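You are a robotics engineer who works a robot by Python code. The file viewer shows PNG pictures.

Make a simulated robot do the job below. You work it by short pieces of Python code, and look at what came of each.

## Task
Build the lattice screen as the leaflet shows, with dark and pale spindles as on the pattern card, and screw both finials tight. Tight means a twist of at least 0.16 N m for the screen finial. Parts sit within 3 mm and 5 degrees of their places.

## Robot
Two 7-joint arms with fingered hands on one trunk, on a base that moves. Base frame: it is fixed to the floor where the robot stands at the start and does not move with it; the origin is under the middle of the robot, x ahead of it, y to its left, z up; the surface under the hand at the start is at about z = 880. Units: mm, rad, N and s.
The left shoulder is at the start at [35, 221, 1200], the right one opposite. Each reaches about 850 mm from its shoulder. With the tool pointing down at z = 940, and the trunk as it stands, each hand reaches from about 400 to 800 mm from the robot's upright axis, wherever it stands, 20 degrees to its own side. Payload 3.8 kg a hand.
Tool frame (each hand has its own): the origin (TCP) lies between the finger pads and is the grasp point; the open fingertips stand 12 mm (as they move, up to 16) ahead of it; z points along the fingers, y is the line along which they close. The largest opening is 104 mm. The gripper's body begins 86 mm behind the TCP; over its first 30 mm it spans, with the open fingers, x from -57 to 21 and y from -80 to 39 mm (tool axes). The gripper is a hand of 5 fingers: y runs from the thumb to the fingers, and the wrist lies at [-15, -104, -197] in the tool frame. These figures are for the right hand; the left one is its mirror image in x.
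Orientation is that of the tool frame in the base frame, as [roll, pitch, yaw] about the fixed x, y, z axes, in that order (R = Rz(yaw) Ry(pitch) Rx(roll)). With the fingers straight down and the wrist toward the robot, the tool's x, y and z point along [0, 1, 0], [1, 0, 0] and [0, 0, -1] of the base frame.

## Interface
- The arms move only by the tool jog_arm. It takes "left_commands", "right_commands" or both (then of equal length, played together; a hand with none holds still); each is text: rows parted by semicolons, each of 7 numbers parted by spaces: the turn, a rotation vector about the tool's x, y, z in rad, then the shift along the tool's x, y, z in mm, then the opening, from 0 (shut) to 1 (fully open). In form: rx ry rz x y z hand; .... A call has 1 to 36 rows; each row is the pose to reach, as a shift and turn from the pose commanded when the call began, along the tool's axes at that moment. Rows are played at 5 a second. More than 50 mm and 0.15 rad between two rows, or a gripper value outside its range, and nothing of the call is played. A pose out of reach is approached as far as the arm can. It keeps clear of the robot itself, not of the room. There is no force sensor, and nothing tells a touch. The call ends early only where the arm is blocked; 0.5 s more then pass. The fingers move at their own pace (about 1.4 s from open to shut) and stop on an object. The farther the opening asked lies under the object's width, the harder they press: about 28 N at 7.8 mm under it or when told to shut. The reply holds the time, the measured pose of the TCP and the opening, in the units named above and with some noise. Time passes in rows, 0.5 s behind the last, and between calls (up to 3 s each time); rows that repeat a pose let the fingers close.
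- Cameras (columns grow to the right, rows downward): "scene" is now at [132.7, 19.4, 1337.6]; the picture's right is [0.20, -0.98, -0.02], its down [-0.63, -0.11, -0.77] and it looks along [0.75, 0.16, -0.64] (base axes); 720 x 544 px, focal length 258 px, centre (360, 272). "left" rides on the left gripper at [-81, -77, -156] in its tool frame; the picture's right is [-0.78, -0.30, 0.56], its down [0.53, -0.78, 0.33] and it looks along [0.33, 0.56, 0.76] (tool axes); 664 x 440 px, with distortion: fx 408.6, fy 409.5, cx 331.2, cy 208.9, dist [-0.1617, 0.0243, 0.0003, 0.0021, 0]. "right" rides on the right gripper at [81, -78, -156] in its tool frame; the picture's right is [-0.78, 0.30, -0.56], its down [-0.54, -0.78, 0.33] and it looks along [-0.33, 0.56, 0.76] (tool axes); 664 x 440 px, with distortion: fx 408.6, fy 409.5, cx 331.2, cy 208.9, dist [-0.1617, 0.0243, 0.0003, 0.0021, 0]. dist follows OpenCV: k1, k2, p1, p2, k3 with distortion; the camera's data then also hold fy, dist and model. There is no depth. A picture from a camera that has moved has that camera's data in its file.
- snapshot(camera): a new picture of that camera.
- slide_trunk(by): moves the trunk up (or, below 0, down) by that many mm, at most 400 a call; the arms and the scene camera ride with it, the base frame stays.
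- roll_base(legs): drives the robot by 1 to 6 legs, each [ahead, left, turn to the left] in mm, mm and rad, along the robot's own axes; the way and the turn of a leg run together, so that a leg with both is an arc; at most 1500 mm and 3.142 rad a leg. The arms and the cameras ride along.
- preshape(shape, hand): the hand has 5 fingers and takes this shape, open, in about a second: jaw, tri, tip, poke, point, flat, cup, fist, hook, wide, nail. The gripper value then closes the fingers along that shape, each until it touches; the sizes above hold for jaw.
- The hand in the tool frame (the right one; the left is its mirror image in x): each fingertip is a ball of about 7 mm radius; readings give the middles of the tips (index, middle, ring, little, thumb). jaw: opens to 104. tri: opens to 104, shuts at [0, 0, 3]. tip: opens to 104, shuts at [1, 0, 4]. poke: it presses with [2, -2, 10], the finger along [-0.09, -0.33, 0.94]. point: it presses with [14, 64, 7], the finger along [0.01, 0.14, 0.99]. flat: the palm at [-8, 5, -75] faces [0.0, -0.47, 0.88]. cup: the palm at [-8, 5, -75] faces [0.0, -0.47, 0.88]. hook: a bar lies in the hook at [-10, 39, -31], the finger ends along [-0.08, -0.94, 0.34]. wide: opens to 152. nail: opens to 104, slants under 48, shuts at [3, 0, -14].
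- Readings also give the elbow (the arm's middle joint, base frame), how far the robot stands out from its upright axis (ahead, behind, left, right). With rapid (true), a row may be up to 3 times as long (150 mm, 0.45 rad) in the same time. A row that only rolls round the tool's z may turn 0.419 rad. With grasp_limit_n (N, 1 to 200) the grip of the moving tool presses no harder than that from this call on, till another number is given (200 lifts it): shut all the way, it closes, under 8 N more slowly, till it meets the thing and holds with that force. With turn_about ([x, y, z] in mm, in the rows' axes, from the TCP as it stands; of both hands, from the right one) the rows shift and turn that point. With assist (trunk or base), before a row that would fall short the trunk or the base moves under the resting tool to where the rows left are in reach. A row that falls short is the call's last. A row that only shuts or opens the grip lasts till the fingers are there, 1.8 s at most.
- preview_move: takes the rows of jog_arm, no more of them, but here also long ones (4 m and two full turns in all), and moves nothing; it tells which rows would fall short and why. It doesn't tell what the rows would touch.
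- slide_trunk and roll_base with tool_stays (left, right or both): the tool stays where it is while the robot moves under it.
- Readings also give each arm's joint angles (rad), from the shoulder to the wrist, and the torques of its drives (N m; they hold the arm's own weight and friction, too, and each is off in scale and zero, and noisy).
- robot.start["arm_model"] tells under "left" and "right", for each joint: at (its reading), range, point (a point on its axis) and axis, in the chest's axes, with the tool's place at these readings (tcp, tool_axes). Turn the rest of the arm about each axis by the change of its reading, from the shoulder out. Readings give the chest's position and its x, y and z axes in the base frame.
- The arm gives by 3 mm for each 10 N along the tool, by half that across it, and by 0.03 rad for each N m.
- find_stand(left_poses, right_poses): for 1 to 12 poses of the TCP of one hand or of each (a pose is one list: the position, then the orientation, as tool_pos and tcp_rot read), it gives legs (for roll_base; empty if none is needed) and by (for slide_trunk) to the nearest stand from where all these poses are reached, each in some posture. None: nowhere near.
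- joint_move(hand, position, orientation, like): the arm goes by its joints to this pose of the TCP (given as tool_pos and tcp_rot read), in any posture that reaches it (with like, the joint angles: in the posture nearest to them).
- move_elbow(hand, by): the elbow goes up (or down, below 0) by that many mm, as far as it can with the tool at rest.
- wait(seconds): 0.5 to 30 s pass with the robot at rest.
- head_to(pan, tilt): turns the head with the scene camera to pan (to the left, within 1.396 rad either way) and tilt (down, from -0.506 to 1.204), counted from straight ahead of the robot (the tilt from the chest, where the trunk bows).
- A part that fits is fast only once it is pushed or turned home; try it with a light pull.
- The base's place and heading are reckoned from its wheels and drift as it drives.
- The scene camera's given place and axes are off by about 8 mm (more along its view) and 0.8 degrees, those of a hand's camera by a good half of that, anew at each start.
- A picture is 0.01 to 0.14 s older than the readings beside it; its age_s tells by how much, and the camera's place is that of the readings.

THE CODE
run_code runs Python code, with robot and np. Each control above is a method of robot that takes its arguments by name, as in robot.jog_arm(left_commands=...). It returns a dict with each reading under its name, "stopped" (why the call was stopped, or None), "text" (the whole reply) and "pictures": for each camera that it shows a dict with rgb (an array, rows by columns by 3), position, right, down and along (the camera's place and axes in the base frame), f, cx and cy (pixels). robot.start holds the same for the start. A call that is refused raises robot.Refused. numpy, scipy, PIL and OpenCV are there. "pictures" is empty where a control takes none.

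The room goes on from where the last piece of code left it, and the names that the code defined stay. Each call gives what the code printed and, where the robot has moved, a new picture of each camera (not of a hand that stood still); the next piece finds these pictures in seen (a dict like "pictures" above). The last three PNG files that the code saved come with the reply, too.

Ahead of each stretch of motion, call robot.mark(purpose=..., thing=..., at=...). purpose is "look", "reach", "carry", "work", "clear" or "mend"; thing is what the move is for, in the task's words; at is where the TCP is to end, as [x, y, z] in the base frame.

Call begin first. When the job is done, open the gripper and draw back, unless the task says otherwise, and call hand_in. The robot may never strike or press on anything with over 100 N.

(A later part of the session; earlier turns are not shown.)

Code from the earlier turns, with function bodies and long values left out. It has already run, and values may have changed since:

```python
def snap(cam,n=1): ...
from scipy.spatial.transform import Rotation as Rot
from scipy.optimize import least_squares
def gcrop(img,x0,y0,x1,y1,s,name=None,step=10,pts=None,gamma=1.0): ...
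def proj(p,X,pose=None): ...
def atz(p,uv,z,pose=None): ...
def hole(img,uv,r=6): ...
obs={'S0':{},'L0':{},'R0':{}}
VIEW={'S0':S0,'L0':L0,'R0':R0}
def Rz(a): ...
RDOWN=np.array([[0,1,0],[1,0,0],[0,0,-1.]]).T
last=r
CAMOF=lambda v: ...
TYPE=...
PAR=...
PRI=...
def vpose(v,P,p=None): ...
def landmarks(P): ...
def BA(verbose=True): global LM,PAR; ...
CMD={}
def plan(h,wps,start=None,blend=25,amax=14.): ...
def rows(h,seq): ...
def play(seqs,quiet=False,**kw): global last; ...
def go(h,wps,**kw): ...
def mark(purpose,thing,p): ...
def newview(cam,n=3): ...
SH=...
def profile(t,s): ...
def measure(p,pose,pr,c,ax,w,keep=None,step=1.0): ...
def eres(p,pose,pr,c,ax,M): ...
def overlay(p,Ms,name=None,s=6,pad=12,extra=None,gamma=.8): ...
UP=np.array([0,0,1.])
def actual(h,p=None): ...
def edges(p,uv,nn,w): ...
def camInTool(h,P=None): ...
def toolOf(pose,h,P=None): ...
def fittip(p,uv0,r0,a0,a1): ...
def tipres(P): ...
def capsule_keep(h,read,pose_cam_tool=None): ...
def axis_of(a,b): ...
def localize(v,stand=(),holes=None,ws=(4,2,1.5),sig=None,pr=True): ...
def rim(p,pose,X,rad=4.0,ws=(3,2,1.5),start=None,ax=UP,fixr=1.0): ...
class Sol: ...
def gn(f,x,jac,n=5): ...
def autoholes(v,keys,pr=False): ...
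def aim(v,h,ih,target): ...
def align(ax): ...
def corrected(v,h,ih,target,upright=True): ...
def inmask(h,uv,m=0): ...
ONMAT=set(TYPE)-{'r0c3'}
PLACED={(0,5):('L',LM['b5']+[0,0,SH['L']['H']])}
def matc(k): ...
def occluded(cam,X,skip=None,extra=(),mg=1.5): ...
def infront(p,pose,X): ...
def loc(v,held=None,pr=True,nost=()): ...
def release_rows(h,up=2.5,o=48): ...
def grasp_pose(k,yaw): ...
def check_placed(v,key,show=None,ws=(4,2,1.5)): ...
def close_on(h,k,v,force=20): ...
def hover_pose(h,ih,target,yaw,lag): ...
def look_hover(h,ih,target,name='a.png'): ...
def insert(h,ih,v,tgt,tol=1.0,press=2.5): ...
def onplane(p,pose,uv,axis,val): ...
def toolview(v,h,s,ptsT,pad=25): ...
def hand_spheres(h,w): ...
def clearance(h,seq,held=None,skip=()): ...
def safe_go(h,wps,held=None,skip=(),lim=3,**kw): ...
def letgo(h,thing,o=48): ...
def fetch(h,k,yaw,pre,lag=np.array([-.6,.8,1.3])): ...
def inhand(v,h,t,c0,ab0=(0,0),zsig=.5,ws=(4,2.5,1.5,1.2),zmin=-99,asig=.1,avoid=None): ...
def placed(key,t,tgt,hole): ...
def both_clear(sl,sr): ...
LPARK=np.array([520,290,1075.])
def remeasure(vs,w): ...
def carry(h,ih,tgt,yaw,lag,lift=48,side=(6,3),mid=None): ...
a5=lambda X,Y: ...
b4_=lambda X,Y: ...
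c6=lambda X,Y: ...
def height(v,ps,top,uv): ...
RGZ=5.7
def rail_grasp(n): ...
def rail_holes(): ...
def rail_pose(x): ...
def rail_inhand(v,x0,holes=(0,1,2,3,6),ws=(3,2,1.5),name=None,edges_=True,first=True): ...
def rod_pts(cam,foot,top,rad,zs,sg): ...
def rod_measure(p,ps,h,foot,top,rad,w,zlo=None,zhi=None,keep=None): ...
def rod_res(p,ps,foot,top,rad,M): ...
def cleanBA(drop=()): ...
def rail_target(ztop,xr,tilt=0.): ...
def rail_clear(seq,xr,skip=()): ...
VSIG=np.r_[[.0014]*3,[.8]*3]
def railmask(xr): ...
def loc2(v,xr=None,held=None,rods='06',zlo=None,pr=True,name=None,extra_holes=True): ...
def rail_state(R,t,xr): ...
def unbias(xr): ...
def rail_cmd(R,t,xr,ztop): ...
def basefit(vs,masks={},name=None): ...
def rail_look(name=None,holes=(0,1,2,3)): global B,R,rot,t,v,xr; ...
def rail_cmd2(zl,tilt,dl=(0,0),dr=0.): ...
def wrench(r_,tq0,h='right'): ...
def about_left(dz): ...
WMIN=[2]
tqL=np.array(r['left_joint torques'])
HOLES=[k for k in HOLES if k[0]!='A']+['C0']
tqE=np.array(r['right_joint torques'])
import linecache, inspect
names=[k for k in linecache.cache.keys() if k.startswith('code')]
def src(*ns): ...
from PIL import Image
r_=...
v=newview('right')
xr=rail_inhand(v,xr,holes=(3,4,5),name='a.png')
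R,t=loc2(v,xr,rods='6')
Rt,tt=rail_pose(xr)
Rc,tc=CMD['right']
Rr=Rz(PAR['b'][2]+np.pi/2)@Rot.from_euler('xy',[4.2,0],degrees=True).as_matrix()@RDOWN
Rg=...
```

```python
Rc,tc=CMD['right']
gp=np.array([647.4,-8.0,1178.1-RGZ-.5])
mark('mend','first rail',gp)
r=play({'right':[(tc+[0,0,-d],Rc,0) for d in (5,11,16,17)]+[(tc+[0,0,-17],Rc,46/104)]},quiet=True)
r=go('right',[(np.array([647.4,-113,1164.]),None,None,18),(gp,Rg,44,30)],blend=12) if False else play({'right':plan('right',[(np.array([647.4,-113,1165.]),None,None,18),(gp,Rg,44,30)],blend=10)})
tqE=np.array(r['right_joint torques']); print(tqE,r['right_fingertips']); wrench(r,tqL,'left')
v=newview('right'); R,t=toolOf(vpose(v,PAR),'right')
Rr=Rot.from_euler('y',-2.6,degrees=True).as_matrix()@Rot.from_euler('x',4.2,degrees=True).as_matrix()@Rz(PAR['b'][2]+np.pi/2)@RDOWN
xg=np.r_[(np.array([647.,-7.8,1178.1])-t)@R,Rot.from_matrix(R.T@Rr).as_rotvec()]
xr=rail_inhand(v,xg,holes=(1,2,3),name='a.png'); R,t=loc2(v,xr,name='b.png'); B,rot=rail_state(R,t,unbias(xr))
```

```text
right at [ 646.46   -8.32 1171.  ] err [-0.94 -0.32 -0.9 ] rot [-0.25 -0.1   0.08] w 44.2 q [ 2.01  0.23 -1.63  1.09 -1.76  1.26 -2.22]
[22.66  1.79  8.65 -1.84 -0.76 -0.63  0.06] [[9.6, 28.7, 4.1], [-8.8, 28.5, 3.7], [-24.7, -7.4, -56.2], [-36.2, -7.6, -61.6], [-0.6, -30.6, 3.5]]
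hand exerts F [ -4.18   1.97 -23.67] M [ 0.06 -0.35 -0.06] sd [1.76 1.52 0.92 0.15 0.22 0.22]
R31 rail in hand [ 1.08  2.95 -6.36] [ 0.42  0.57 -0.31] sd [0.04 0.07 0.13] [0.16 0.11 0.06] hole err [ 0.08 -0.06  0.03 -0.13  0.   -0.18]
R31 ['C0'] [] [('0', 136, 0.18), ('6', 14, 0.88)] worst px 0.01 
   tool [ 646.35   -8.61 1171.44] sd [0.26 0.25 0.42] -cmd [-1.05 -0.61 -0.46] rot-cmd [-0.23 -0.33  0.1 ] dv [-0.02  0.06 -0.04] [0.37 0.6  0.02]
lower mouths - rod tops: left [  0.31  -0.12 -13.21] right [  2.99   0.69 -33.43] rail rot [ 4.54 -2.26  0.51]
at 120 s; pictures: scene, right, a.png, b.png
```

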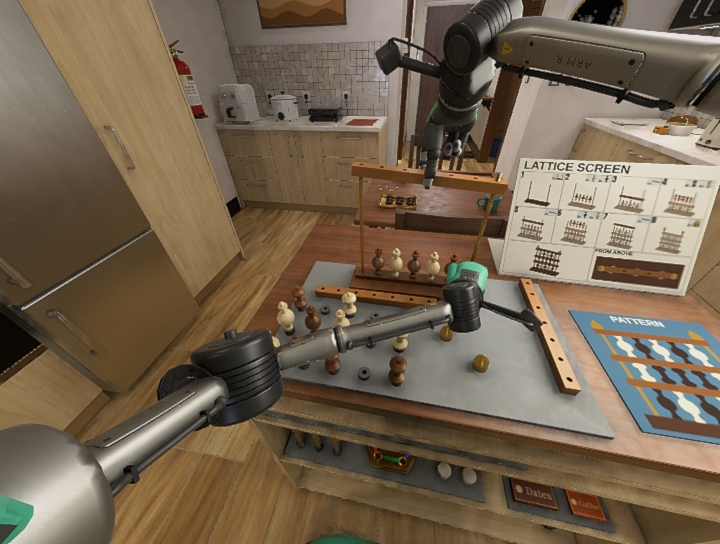

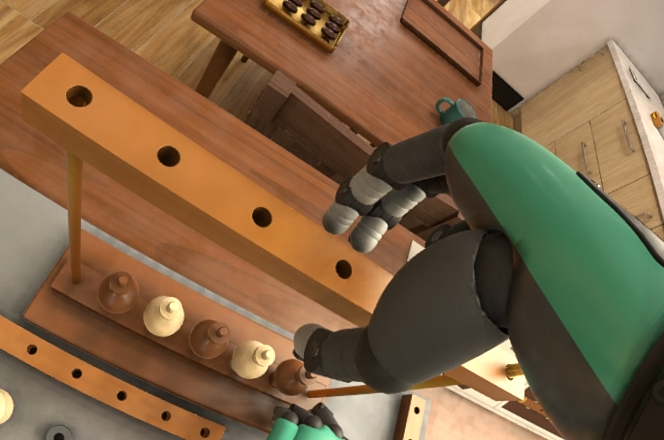

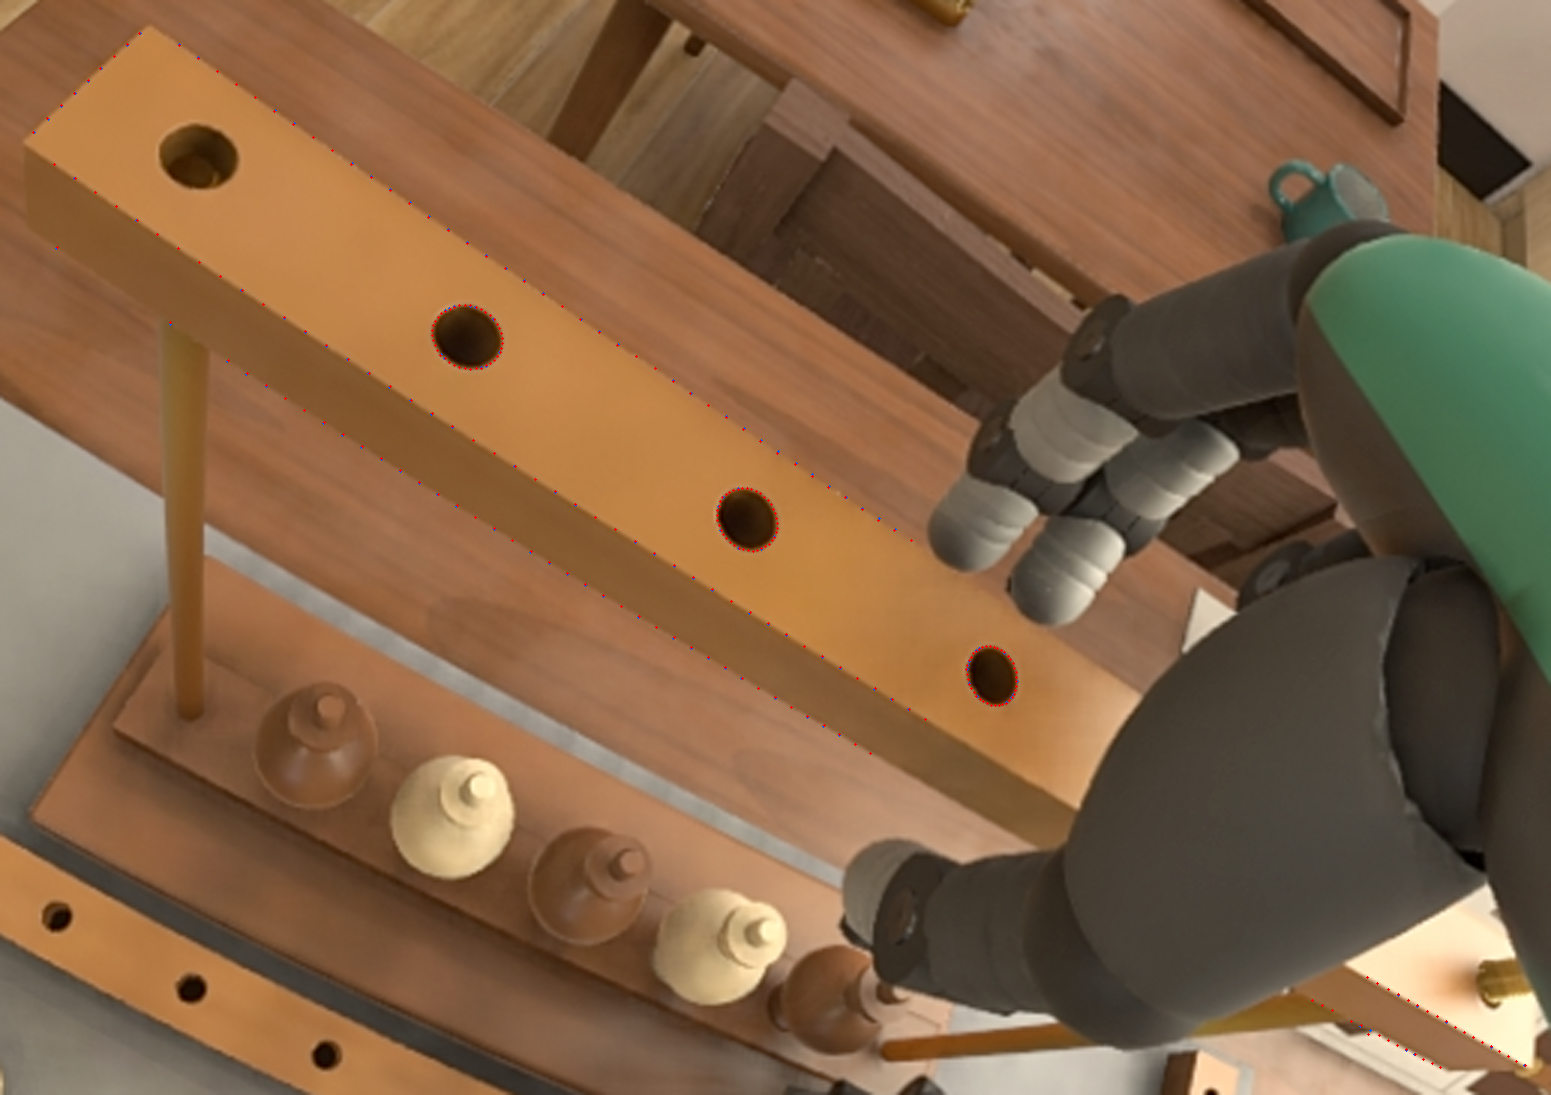

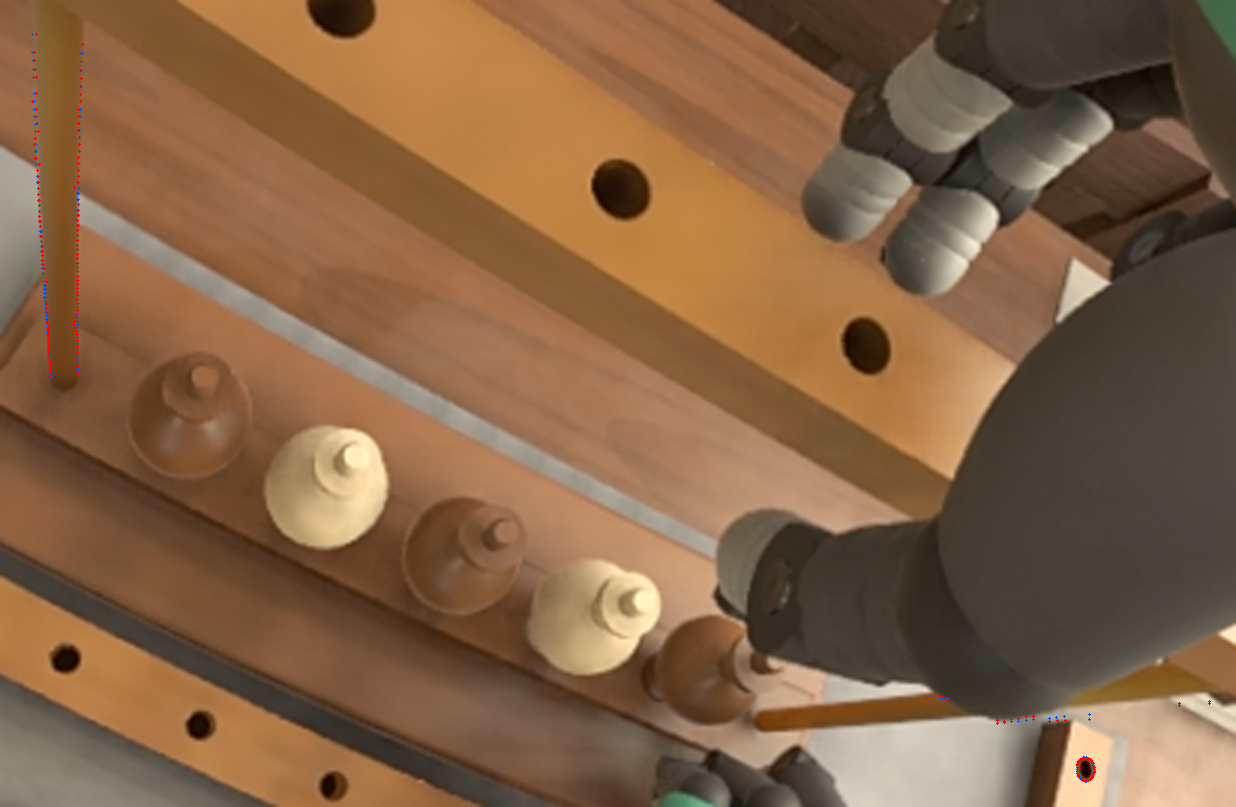

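```python
sv=newview('scene',4); PAR.setdefault('v'+sv,np.zeros(6)); p=VIEW['R31']; ps=vpose('R31',PAR)
for uv in ((32,349),(77,373),(122,396),(165,415),(205,433)):
    c,d=hole(p['rgb'],np.array(uv,float),8); print(c,d,atz(p,c,PAR['z'][0],ps))
p=VIEW[sv]; ps=vpose(sv,PAR)
for uv in ((322,291),(339,293),(358,295),(377,298),(396,300),(415,302)):
    c,d=hole(p['rgb'],np.array(uv,float),4); print(c,d,atz(p,c,PAR['z'][0],ps))
gcrop(p['rgb'],300,230,500,330,8,'a.png')
gcrop(VIEW['R31']['rgb'],0,230,440,440,4,'b.png',step=0)
```

```text
[ 31.71 349.31] 9.325355805834521 [[578.76 124.02 909.56]]
[ 76.43 373.23] 9.587151876198522 [[578.62  80.18 909.56]]
[121.22 395.38] 9.297080231045884 [[578.5   36.39 909.56]]
[165.33 415.57] 8.681840880744655 [[578.44  -7.46 909.56]]
[204.33 432.22] 8.726604959245439 [[578.4  -47.46 909.56]]
[320.49 295.17] 4.648726748359203 [[553.37 204.9  909.56]]
[337.36 297.15] 5.373954582575472 [[553.84 163.28 909.56]]
[358.96 299.03] 5.851153445887679 [[556.54 111.63 909.56]]
[376.54 302.18] 5.853351062282871 [[553.5   69.61 909.56]]
[394.9  304.63] 5.194280725710078 [[553.08  27.27 909.56]]
[413.81 305.36] 5.668995435658686 [[558.22 -15.11 909.56]]
at 120 s; pictures: a.png, b.png
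```

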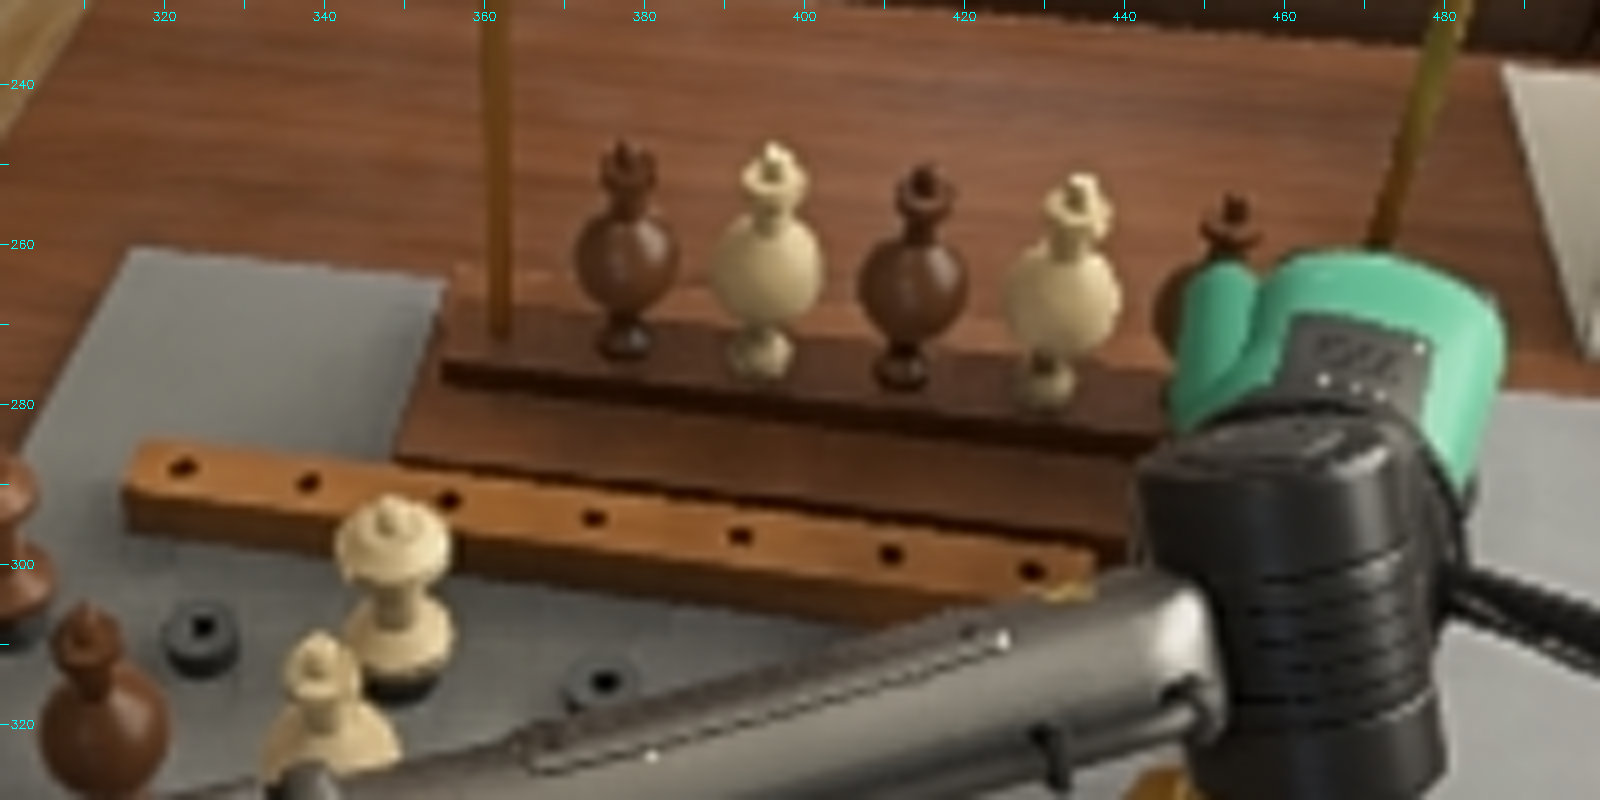

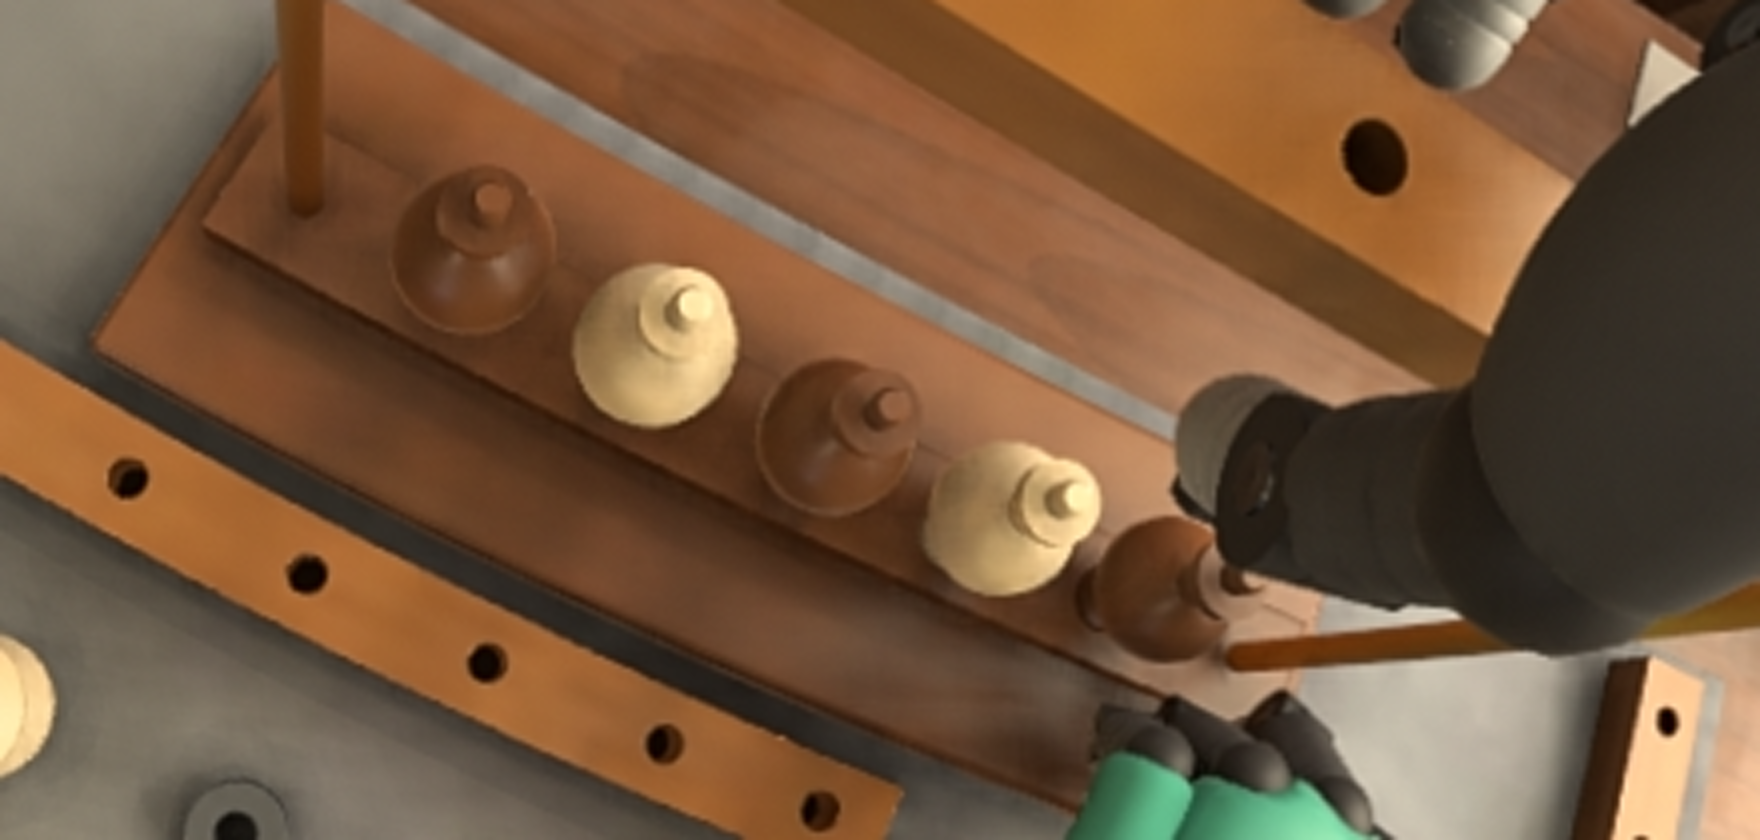

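```python
PAR['A']=np.array([578.6,80.2,-np.pi/2-.002]); LM=landmarks(PAR)
HOLES[:]=['A%d'%i for i in range(7)]+['C%d'%i for i in range(7)]
PRI.pop('A',None)
def setbase(b):
    global LM
    PAR['b']=np.array(b); LM=landmarks(PAR)
    for (row,i),(t_,c) in list(PLACED.items()): PLACED[(row,i)]=(t_,np.r_[LM['b%d'%i][:2],c[2]])
def refit(vs,masks={},holes={},freeA=True,zhi=1140,name=None,apply=True,ws=(5,3,2,1.5),sp=True,zlo=None):
    """base (x,y,turn), near rail and each view's pose, from holes, rods and spindles"""
    x=np.r_[PAR['b'],PAR['A'],np.concatenate([PAR.get('v'+v,np.zeros(6)) for v in vs])]; x0=x.copy()
    ps=lambda x,j,v:vpose(v,{'m'+v[0]:PAR['m'+v[0]],'v'+v:x[6+6*j:12+6*j]})
    lm=lambda x:landmarks({**PAR,'b':x[:3],'A':x[3:6]})
    for v in vs:
        PAR.setdefault('v'+v,np.zeros(6))
        if v in holes: obs[v]={}; autoholes(v,holes[v])
    for w in (0,)+tuple(ws):
        Ms=[];Ss=[];L=lm(x)
        for j,v in enumerate(vs):
            if not w: break
            rm=masks.get(v,lambda uv:np.zeros(len(uv),bool)); p=VIEW[v]; h=CAMOF(v); P_=ps(x,j,v); w_=w*(.6 if v[0]=='S' else 1)
            im=(lambda uv:inmask(h,uv)) if h!='scene' else (lambda uv:np.zeros(len(uv),bool))
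            for i in '06':
                def kp(X,uv):
                    V=P_[1]-X; V/=np.linalg.norm(V,axis=1,keepdims=True); return ~rm(uv)&~occluded(P_[1],X+V*22)
                M=rod_measure(p,P_,h,L['b'+i],L['t'+i],3.9,w_,zhi=zhi,zlo=zlo,keep=kp)
                if M: Ms.append((j,v,i,M))
            if v[0]=='S' or not sp: continue
            for k,(t_,c) in list(PLACED.items())+[(k,(TYPE[k][1],matc(k))) for k in sorted(ONMAT)]:
                if isinstance(k,tuple): c=np.r_[L['b%d'%k[1]][:2],c[2]]
                if not infront(p,P_,c)[0] or im(proj(p,c,P_))[0] or rm(proj(p,c,P_))[0]: continue
                prf=profile(t_,SH[t_]); M=measure(p,P_,prf,c,UP,w_,lambda X,uv,z:(z>-SH[t_]['H']-.1)&(z<SH[t_]['H']-3)&~im(uv)&~rm(uv)&~occluded(P_[1],X,k),2.5)
                if len(M['m'])>5: Ss.append((j,v,k,prf,c,M))
        def f(x):
            L=lm(x); r=[(x[:3]-x0[:3])/[3,3,.02],(x[3:6]-x0[3:6])/([3,3,.02] if freeA else [.01,.01,.0001])]; sc=.4*max(1,w/2); P_=[ps(x,j,v) for j,v in enumerate(vs)]
            for j,v in enumerate(vs):
                r.append(x[6+6*j:12+6*j]/VSIG); o=obs.get(v,{})
                if o: r.append(((proj(VIEW[v],np.array([L[k] for k in o]),P_[j])-np.array(list(o.values())))/(.2 if v[0]=='S' else .13)).ravel())
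            for j,v,i,M in Ms:
                e=rod_res(VIEW[v],P_[j],L['b'+i],L['t'+i],3.9,M); r.append(np.sign(e)*np.sqrt(np.log1p((e/sc)**2))*.5)
            for j,v,k,prf,c,M in Ss:
                if isinstance(k,tuple): c=np.r_[L['b%d'%k[1]][:2],c[2]]
                e=eres(VIEW[v],P_[j],prf,c,UP,M); r.append(np.sign(e)*np.sqrt(np.log1p((e/sc)**2))*(.35 if isinstance(k,tuple) else .5))
            return np.concatenate(r)
        s=least_squares(f,x,x_scale='jac',loss='soft_l1',f_scale=3); x=s.x
    sd=np.sqrt(np.diag(np.linalg.inv(s.jac.T@s.jac)))
    print('base',x[:2],np.degrees(x[2]).round(2),'change',x[:2]-x0[:2],np.degrees(x[2]-x0[2]).round(2),'sd',sd[:2],np.degrees(sd[2]).round(2),'| A',x[3:5],np.degrees(x[5]).round(2))
    L=lm(x)
    for j,v in enumerate(vs): print('  ',v,np.degrees(x[6+6*j:9+6*j]),x[9+6*j:12+6*j],[(i,len(M['z']),np.median(abs(rod_res(VIEW[v],ps(x,j,v),L['b'+i],L['t'+i],3.9,M))).round(2).item()) for j_,v_,i,M in Ms if j_==j])
    if apply:
        PAR['A']=x[3:6]; setbase(x[:3])
        for j,v in enumerate(vs): PAR['v'+v]=x[6+6*j:12+6*j]
    if name: overlay(VIEW[vs[0]],[m[-1] for m in Ms+Ss if m[0]==0],name,3,pad=10)
    return x
sm=lambda uv:((uv[:,1]<200)|((uv[:,0]>440)&(uv[:,1]>258)))
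lh=lambda uv:railmask(xr)(uv)|((uv[:,1]>400)&(uv[:,0]>260)&(uv[:,0]<350))
refit(['R31',sv],masks={'R31':lh,sv:sm},holes={'R31':['A2','A3','A4','A5','A6','C0'],sv:['A0','A1','A3','A4','A5','A6']+['C%d'%i for i in (0,1,2,4,5,6)]},name='a.png')
R,t=toolOf(vpose('R31',PAR),'right'); print(t,t-CMD['right'][1]); B,rot=rail_state(R,t,unbias(xr))
```

```text
base [648.6   -7.13] -89.34 change [ 0.43 -0.46] 0.8 sd [0.4  0.32] 0.11 | A [577.24  79.47] -89.79
   R31 [ 0.01 -0.08 -0.26] [ 0.76  1.43 -0.01] [('0', 136, 0.21), ('6', 97, 0.07)]
   S11 [0.15 0.12 0.17] [-0.74 -0.57  0.39] [('0', 128, 0.25), ('6', 93, 0.25)]
[ 645.81   -9.02 1171.19] [-1.59 -1.02 -0.71]
lower mouths - rod tops: left [  0.58  -0.06 -13.5 ] right [  0.71   0.74 -33.67] rail rot [ 4.54 -2.11 -0.05]
at 120 s; pictures: a.png
```

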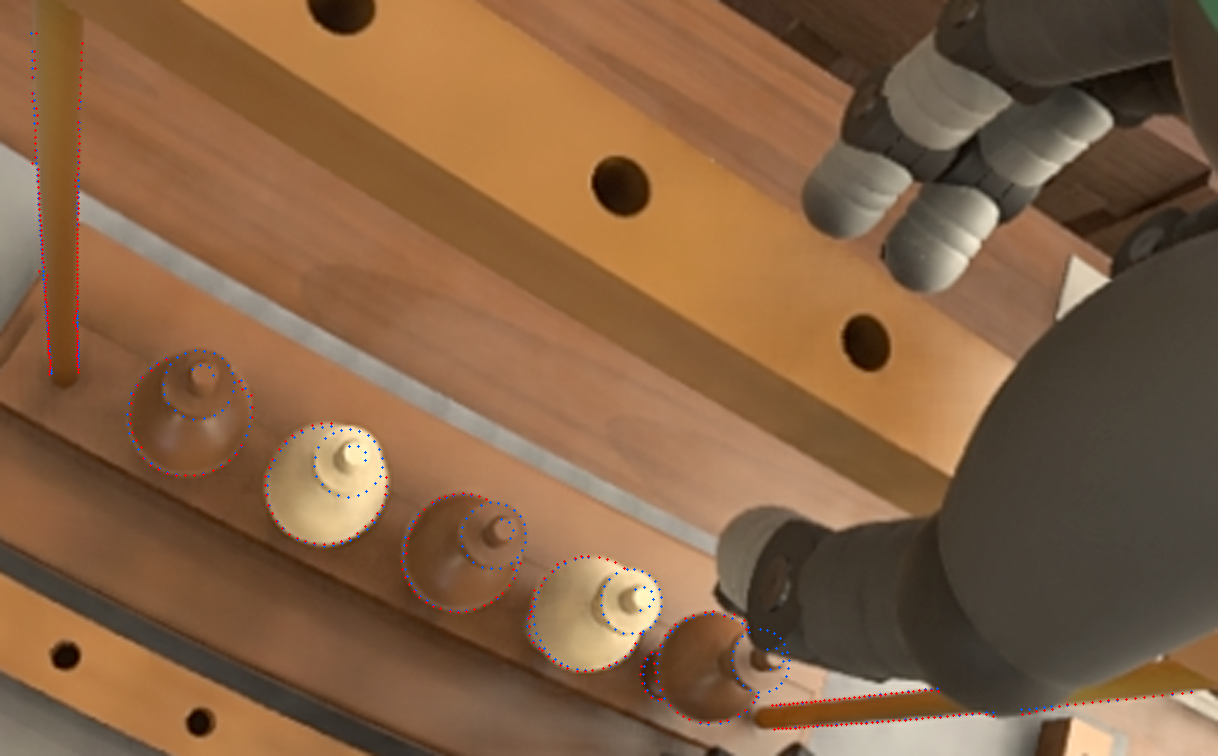

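```python
p=snap('right',8); VIEW['R31']['rgb']=p['rgb']; p=VIEW['R31']; ps=vpose('R31',PAR); R,t=toolOf(ps,'right'); Rt,tt=rail_pose(xr)
a=np.linspace(0,2*np.pi,60); U=np.c_[np.cos(a),np.sin(a),0*a]
top=proj(p,LM['t0']+3.6*U,ps); h0=proj(p,((rail_holes()[0]+4.75*U)@Rt.T+tt)@R.T+t,ps); h1=proj(p,((rail_holes()[0]+[0,0,20]+4.75*U)@Rt.T+tt)@R.T+t,ps)
c1=gcrop(p['rgb'],58,76,100,118,22,step=0,gamma=.5); c2=gcrop(p['rgb'],58,76,100,118,22,step=0,gamma=.5,pts=np.r_[top,h0])
Image.fromarray(np.concatenate([c1,c2],1)).save('a.png')
z=np.arange(1120,1170,1.5); X,N=rod_pts(ps[1],LM['b0'],LM['t0'],3.9,np.r_[z,z],np.r_[z*0+1,z*0-1])
Image.fromarray(np.concatenate([gcrop(p['rgb'],50,135,100,200,16,step=0,gamma=.8),gcrop(p['rgb'],50,135,100,200,16,step=0,gamma=.8,pts=proj(p,X,ps))],1)).save('b.png')
gcrop(p['rgb'],470,345,540,405,16,'c.png',step=0,gamma=1.2,pts=np.r_[proj(p,LM['t6']+3.6*U,ps)[::4],proj(p,((rail_holes()[6]+4.75*U)@Rt.T+tt)@R.T+t,ps)[::3]]);print(ps[1])
```

```text
[ 560.2    59.8  1324.19]
at 120 s; pictures: a.png, b.png, c.png
```

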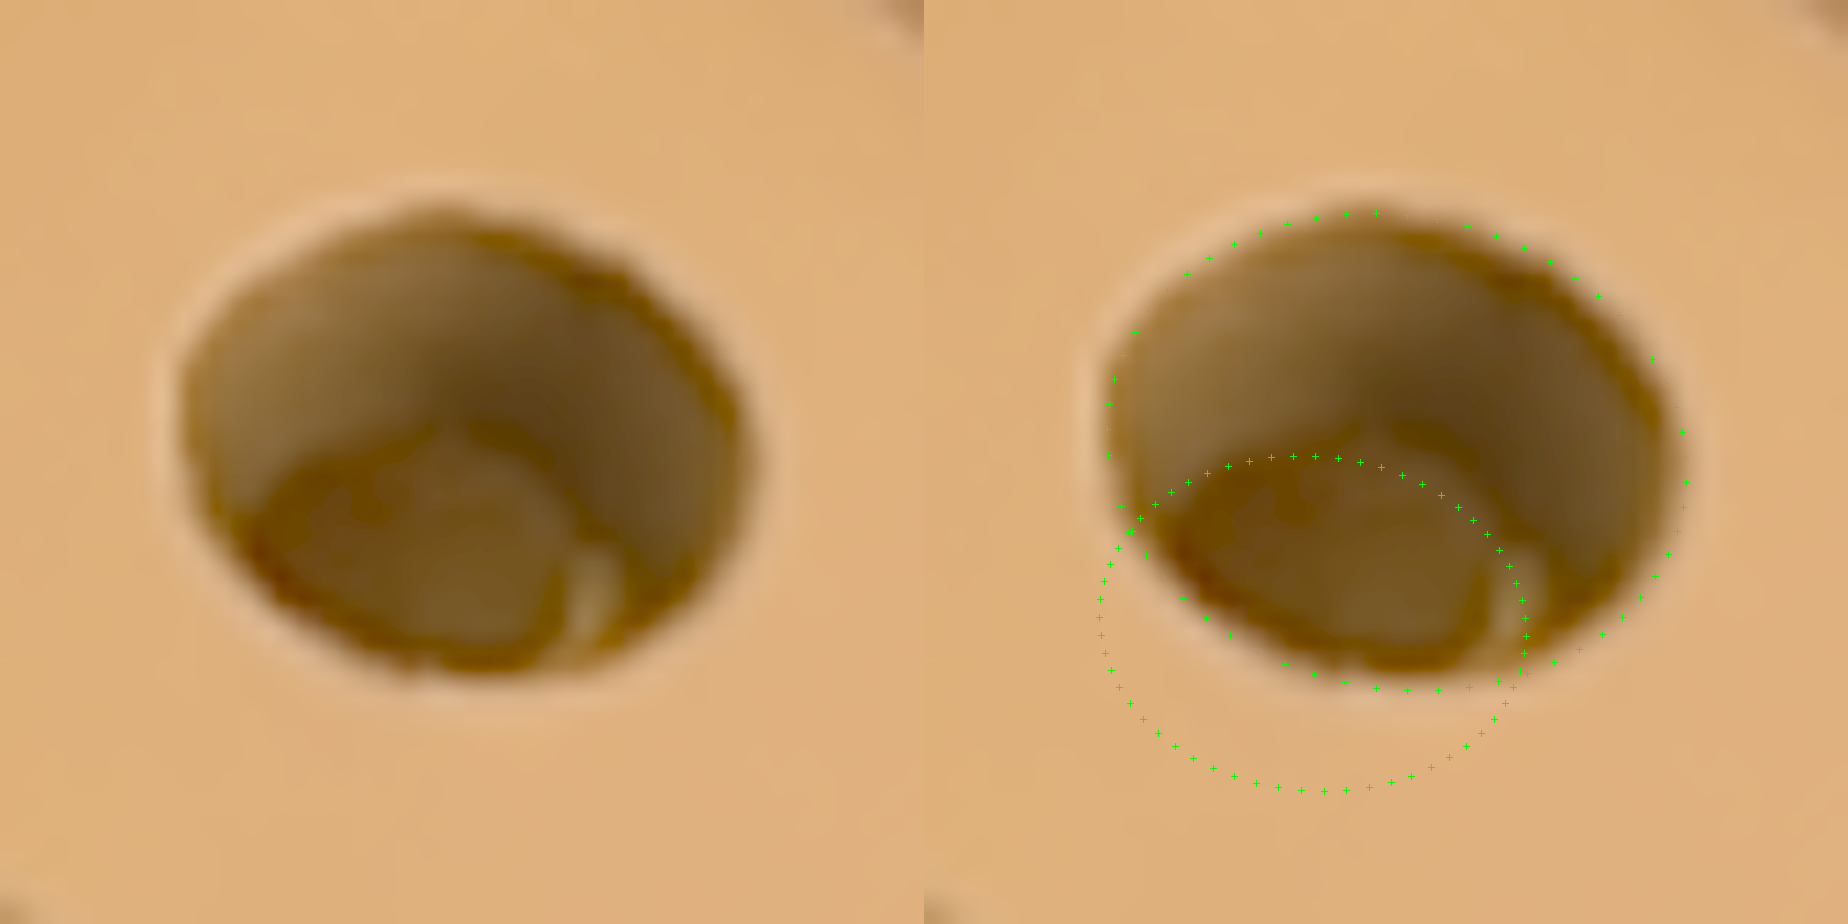

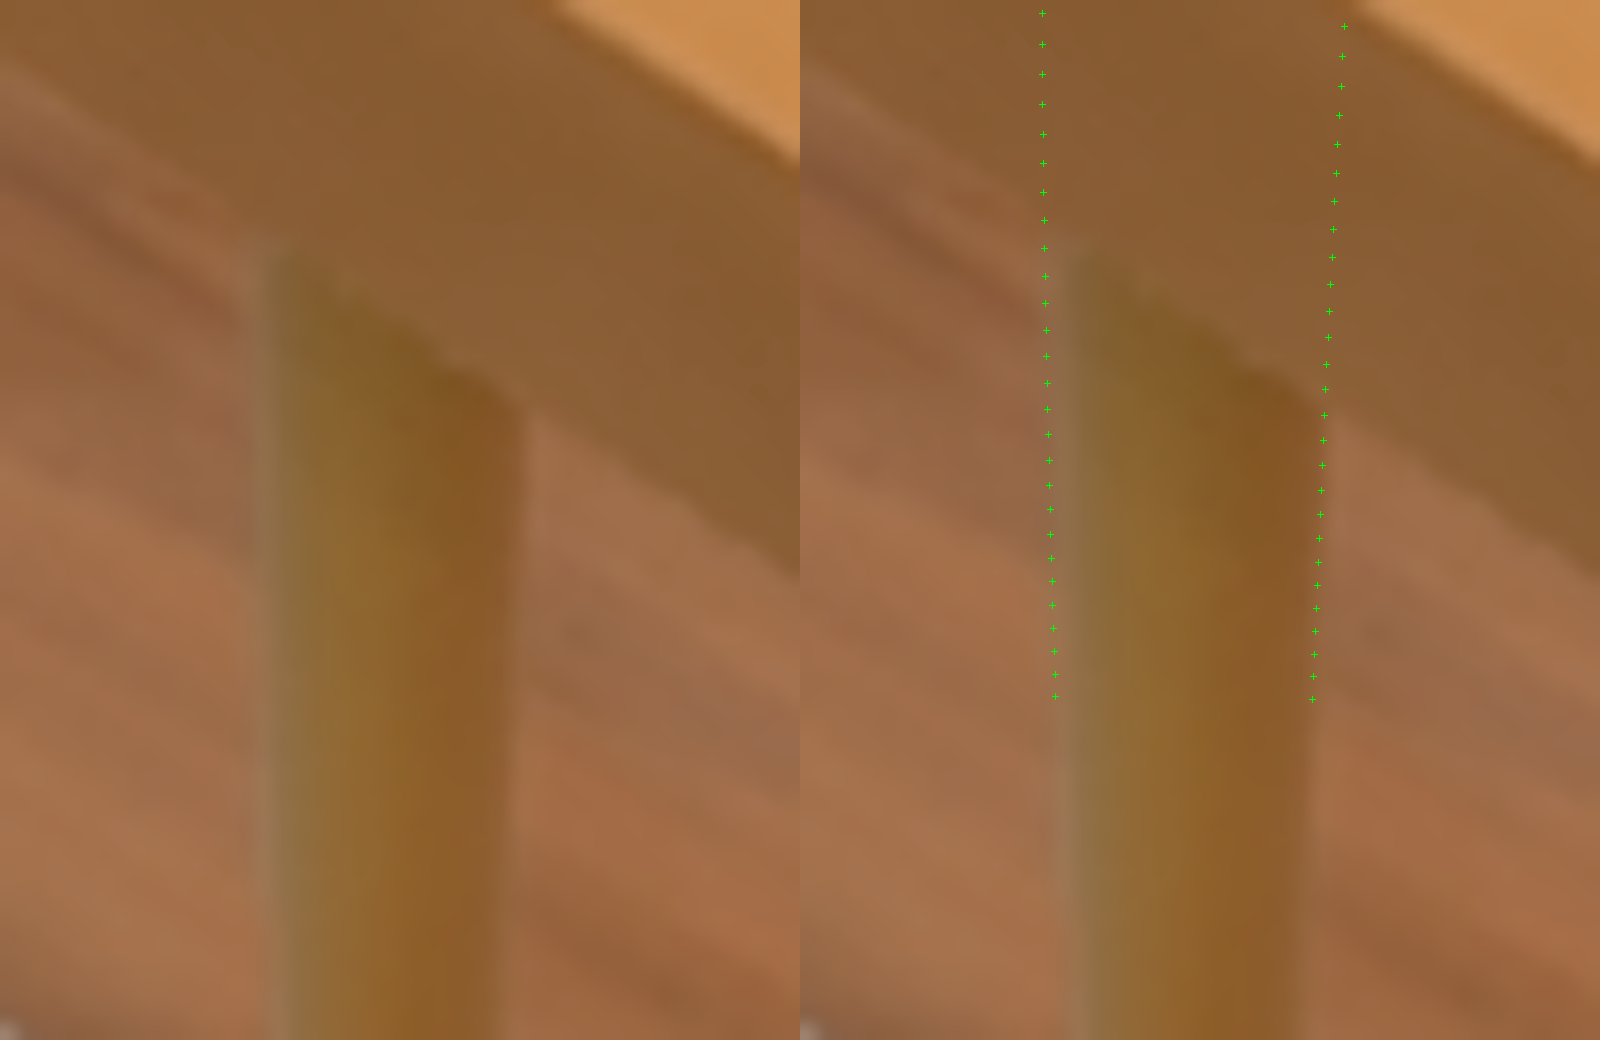

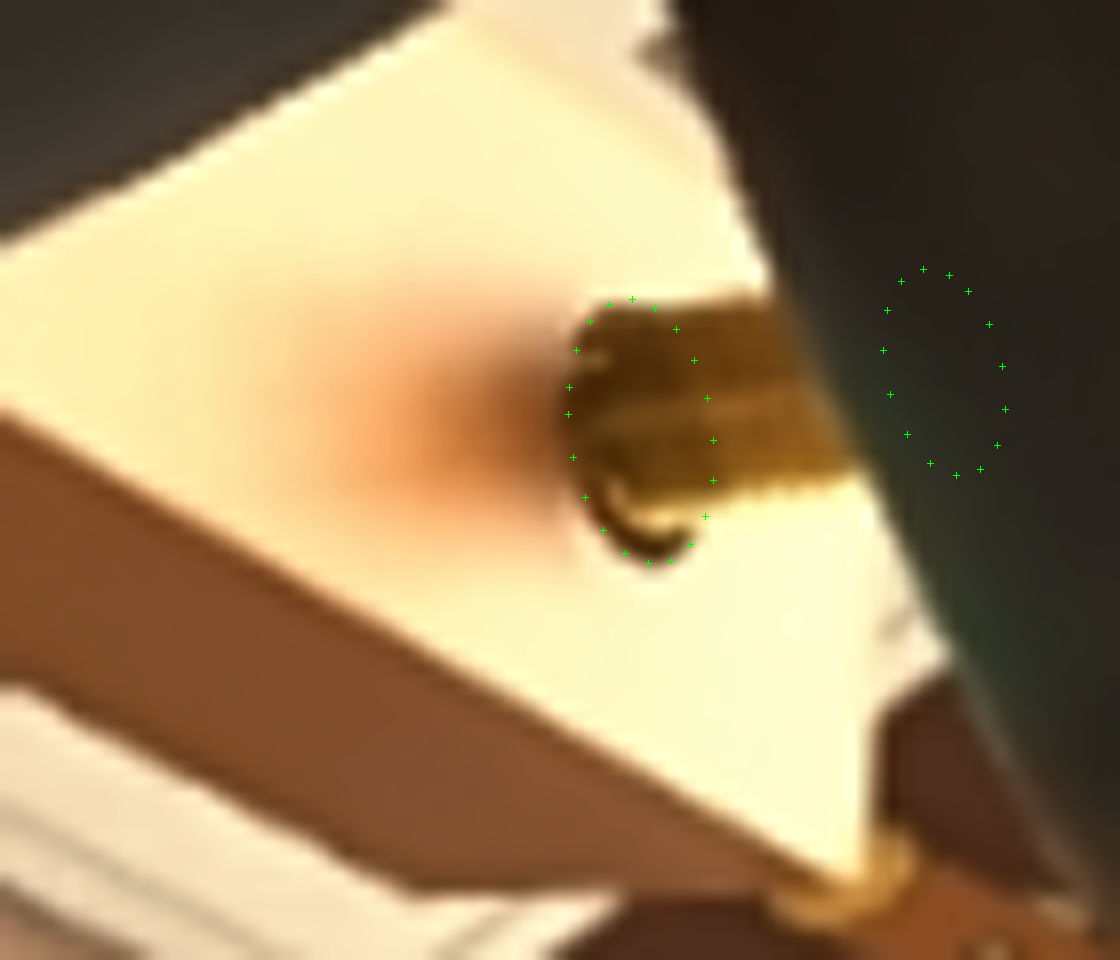

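```python
for v_ in ('R11','R13','R15'):
    try: rail_inhand(v_,np.array([0,0,-5.7,0,0,0.]),holes=(1,2,3))
    except Exception as e: print(v_,e)
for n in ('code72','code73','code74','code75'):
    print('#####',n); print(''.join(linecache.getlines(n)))
print(CMD['left'], LPARK)
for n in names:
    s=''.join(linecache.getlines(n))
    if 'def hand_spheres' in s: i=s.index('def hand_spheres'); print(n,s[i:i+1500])
print(WMIN)
```

```text
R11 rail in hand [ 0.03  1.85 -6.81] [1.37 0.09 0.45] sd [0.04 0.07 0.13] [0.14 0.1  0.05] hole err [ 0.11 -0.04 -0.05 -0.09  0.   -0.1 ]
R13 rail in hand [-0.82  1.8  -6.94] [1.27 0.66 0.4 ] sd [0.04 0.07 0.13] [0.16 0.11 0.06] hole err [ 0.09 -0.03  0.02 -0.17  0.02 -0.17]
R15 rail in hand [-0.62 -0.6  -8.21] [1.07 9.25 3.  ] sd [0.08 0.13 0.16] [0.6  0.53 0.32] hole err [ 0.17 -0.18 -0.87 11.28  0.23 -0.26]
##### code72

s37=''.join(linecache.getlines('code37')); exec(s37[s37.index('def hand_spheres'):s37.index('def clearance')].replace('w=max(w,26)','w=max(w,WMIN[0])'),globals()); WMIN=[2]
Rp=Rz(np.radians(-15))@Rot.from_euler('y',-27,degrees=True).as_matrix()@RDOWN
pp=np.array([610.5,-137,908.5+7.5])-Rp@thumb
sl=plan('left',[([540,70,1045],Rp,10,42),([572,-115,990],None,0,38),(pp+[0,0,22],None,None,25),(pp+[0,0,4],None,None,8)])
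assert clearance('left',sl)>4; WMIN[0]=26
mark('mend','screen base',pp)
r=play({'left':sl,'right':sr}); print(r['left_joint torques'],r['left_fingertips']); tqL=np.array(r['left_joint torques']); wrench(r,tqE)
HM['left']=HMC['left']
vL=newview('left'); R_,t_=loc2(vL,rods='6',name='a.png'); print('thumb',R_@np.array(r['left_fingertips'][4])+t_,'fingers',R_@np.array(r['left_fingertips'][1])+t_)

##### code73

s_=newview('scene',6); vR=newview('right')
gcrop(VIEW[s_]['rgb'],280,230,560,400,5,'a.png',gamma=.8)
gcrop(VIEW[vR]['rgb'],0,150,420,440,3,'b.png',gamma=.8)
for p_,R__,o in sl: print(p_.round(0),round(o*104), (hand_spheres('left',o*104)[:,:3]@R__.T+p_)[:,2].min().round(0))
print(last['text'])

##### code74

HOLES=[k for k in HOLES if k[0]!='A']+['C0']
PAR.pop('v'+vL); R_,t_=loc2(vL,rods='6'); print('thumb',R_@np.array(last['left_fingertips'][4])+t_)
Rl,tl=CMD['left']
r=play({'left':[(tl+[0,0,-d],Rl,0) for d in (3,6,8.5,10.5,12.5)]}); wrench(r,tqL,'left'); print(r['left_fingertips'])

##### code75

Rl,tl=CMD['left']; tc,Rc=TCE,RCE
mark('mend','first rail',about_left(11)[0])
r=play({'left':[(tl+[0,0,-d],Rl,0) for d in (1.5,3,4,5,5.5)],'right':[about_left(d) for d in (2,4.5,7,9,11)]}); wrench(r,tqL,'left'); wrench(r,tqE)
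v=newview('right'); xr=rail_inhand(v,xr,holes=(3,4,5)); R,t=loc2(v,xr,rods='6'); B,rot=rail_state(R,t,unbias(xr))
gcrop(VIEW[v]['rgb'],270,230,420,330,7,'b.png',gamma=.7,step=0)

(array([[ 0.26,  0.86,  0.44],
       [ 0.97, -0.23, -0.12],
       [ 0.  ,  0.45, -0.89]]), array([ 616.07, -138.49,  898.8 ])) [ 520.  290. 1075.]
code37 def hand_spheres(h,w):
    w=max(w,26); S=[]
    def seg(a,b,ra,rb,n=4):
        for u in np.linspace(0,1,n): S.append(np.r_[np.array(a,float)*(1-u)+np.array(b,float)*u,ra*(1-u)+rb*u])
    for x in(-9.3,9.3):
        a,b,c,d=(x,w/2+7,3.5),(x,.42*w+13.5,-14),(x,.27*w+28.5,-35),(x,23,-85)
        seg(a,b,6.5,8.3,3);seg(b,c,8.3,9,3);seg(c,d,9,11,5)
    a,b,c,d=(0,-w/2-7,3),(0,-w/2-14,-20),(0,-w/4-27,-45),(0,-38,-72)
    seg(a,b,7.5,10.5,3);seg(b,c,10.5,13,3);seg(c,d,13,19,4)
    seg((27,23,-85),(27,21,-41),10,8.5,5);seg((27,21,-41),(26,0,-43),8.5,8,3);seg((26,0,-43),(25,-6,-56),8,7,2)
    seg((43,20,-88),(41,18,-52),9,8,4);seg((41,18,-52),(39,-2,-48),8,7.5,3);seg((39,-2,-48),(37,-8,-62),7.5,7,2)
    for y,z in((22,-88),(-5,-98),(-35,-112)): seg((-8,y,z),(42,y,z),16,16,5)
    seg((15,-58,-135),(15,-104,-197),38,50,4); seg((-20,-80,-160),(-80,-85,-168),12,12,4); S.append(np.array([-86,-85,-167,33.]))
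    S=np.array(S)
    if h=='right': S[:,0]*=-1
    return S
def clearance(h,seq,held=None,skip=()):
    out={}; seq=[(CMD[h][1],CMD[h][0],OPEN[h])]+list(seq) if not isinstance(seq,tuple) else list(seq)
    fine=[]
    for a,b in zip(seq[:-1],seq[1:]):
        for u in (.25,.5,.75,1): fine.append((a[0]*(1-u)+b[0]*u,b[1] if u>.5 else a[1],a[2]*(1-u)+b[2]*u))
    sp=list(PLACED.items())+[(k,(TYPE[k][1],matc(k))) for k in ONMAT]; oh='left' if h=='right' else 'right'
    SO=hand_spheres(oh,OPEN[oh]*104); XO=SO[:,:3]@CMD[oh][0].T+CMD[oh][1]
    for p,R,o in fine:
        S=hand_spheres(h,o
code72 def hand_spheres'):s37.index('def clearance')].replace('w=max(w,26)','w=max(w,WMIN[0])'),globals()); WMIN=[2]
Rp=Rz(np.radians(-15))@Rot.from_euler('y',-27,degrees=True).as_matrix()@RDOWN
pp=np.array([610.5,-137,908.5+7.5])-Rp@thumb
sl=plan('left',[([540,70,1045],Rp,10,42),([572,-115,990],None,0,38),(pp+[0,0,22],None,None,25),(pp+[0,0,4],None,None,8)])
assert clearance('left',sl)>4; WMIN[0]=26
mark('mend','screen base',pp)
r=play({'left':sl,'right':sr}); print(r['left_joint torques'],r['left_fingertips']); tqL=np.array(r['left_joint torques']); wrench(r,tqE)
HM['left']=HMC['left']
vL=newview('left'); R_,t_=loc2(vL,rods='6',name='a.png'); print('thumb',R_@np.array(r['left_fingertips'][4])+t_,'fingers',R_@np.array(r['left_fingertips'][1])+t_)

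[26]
at 120 s; pictures: none, as the robot has not moved
```

```python
R,t=toolOf(vpose('R31',PAR),'right'); Rt,tt=rail_pose(xr)
H0=(rail_holes()[0]@Rt.T+tt)@R.T+t; print('left hole top',H0)
Rl,tl=CMD['left']
for yaw in (-50,-65):
    Rk=Rz(np.radians(yaw))@Rot.from_euler('y',-17,degrees=True).as_matrix()@RDOWN
    ball=np.array([-2.6,.3,3.4]); pk=H0+[0,0,5.1]-Rk@ball
    sl=plan('left',[(tl+[0,0,22],None,None,10),(tl+[-8,2,55],None,None,25),([555,-70,1030],None,None,42),([560,110,1160],None,None,45),(pk+[-25,15,36],Rk,None,40),(pk+[0,0,26],None,None,15)])
    WMIN[0]=2; clearance('left',sl); WMIN[0]=26
    print(yaw,len(sl),robot.preview_move(left_commands=rows('left',sl))['text'][:900])
    for p_,R_,o in sl[-1:]: 
        X=hand_spheres('left',0); X[:,:3]=X[:,:3]@R_.T+p_-[0,0,32]; Y=hand_spheres('right',26); Y[:,:3]=Y[:,:3]@R.T+t
        print('end gap',(np.linalg.norm(X[:,None,:3]-Y[None,:,:3],axis=-1)-X[:,3:]-Y[None,:,3]).min())
```

```text
left hole top [ 646.98  119.14 1187.8 ]
clear [((0, 5), 5.4), ('b6', 9.1), ('b0', 24.7), ((0, 4), 29.7)]
-50 21 every row is in reach
left fingertips at the last pose, as now bent (base frame): [[660.0, 193.0, 1219.0], [663.0, 214.0, 1222.0], [655.0, 235.0, 1283.0], [658.0, 247.0, 1287.0], [670.0, 197.0, 1227.0]]
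end gap 50.431751780423994
clear [((0, 5), 5.4), ('b6', 9.1), ('b0', 24.6), ((0, 4), 29.7)]
-65 23 every row is in reach
left fingertips at the last pose, as now bent (base frame): [[659.0, 194.0, 1219.0], [667.0, 213.0, 1222.0], [665.0, 236.0, 1284.0], [671.0, 247.0, 1287.0], [669.0, 195.0, 1227.0]]
end gap 70.08349494414234
at 120 s; pictures: scene
```

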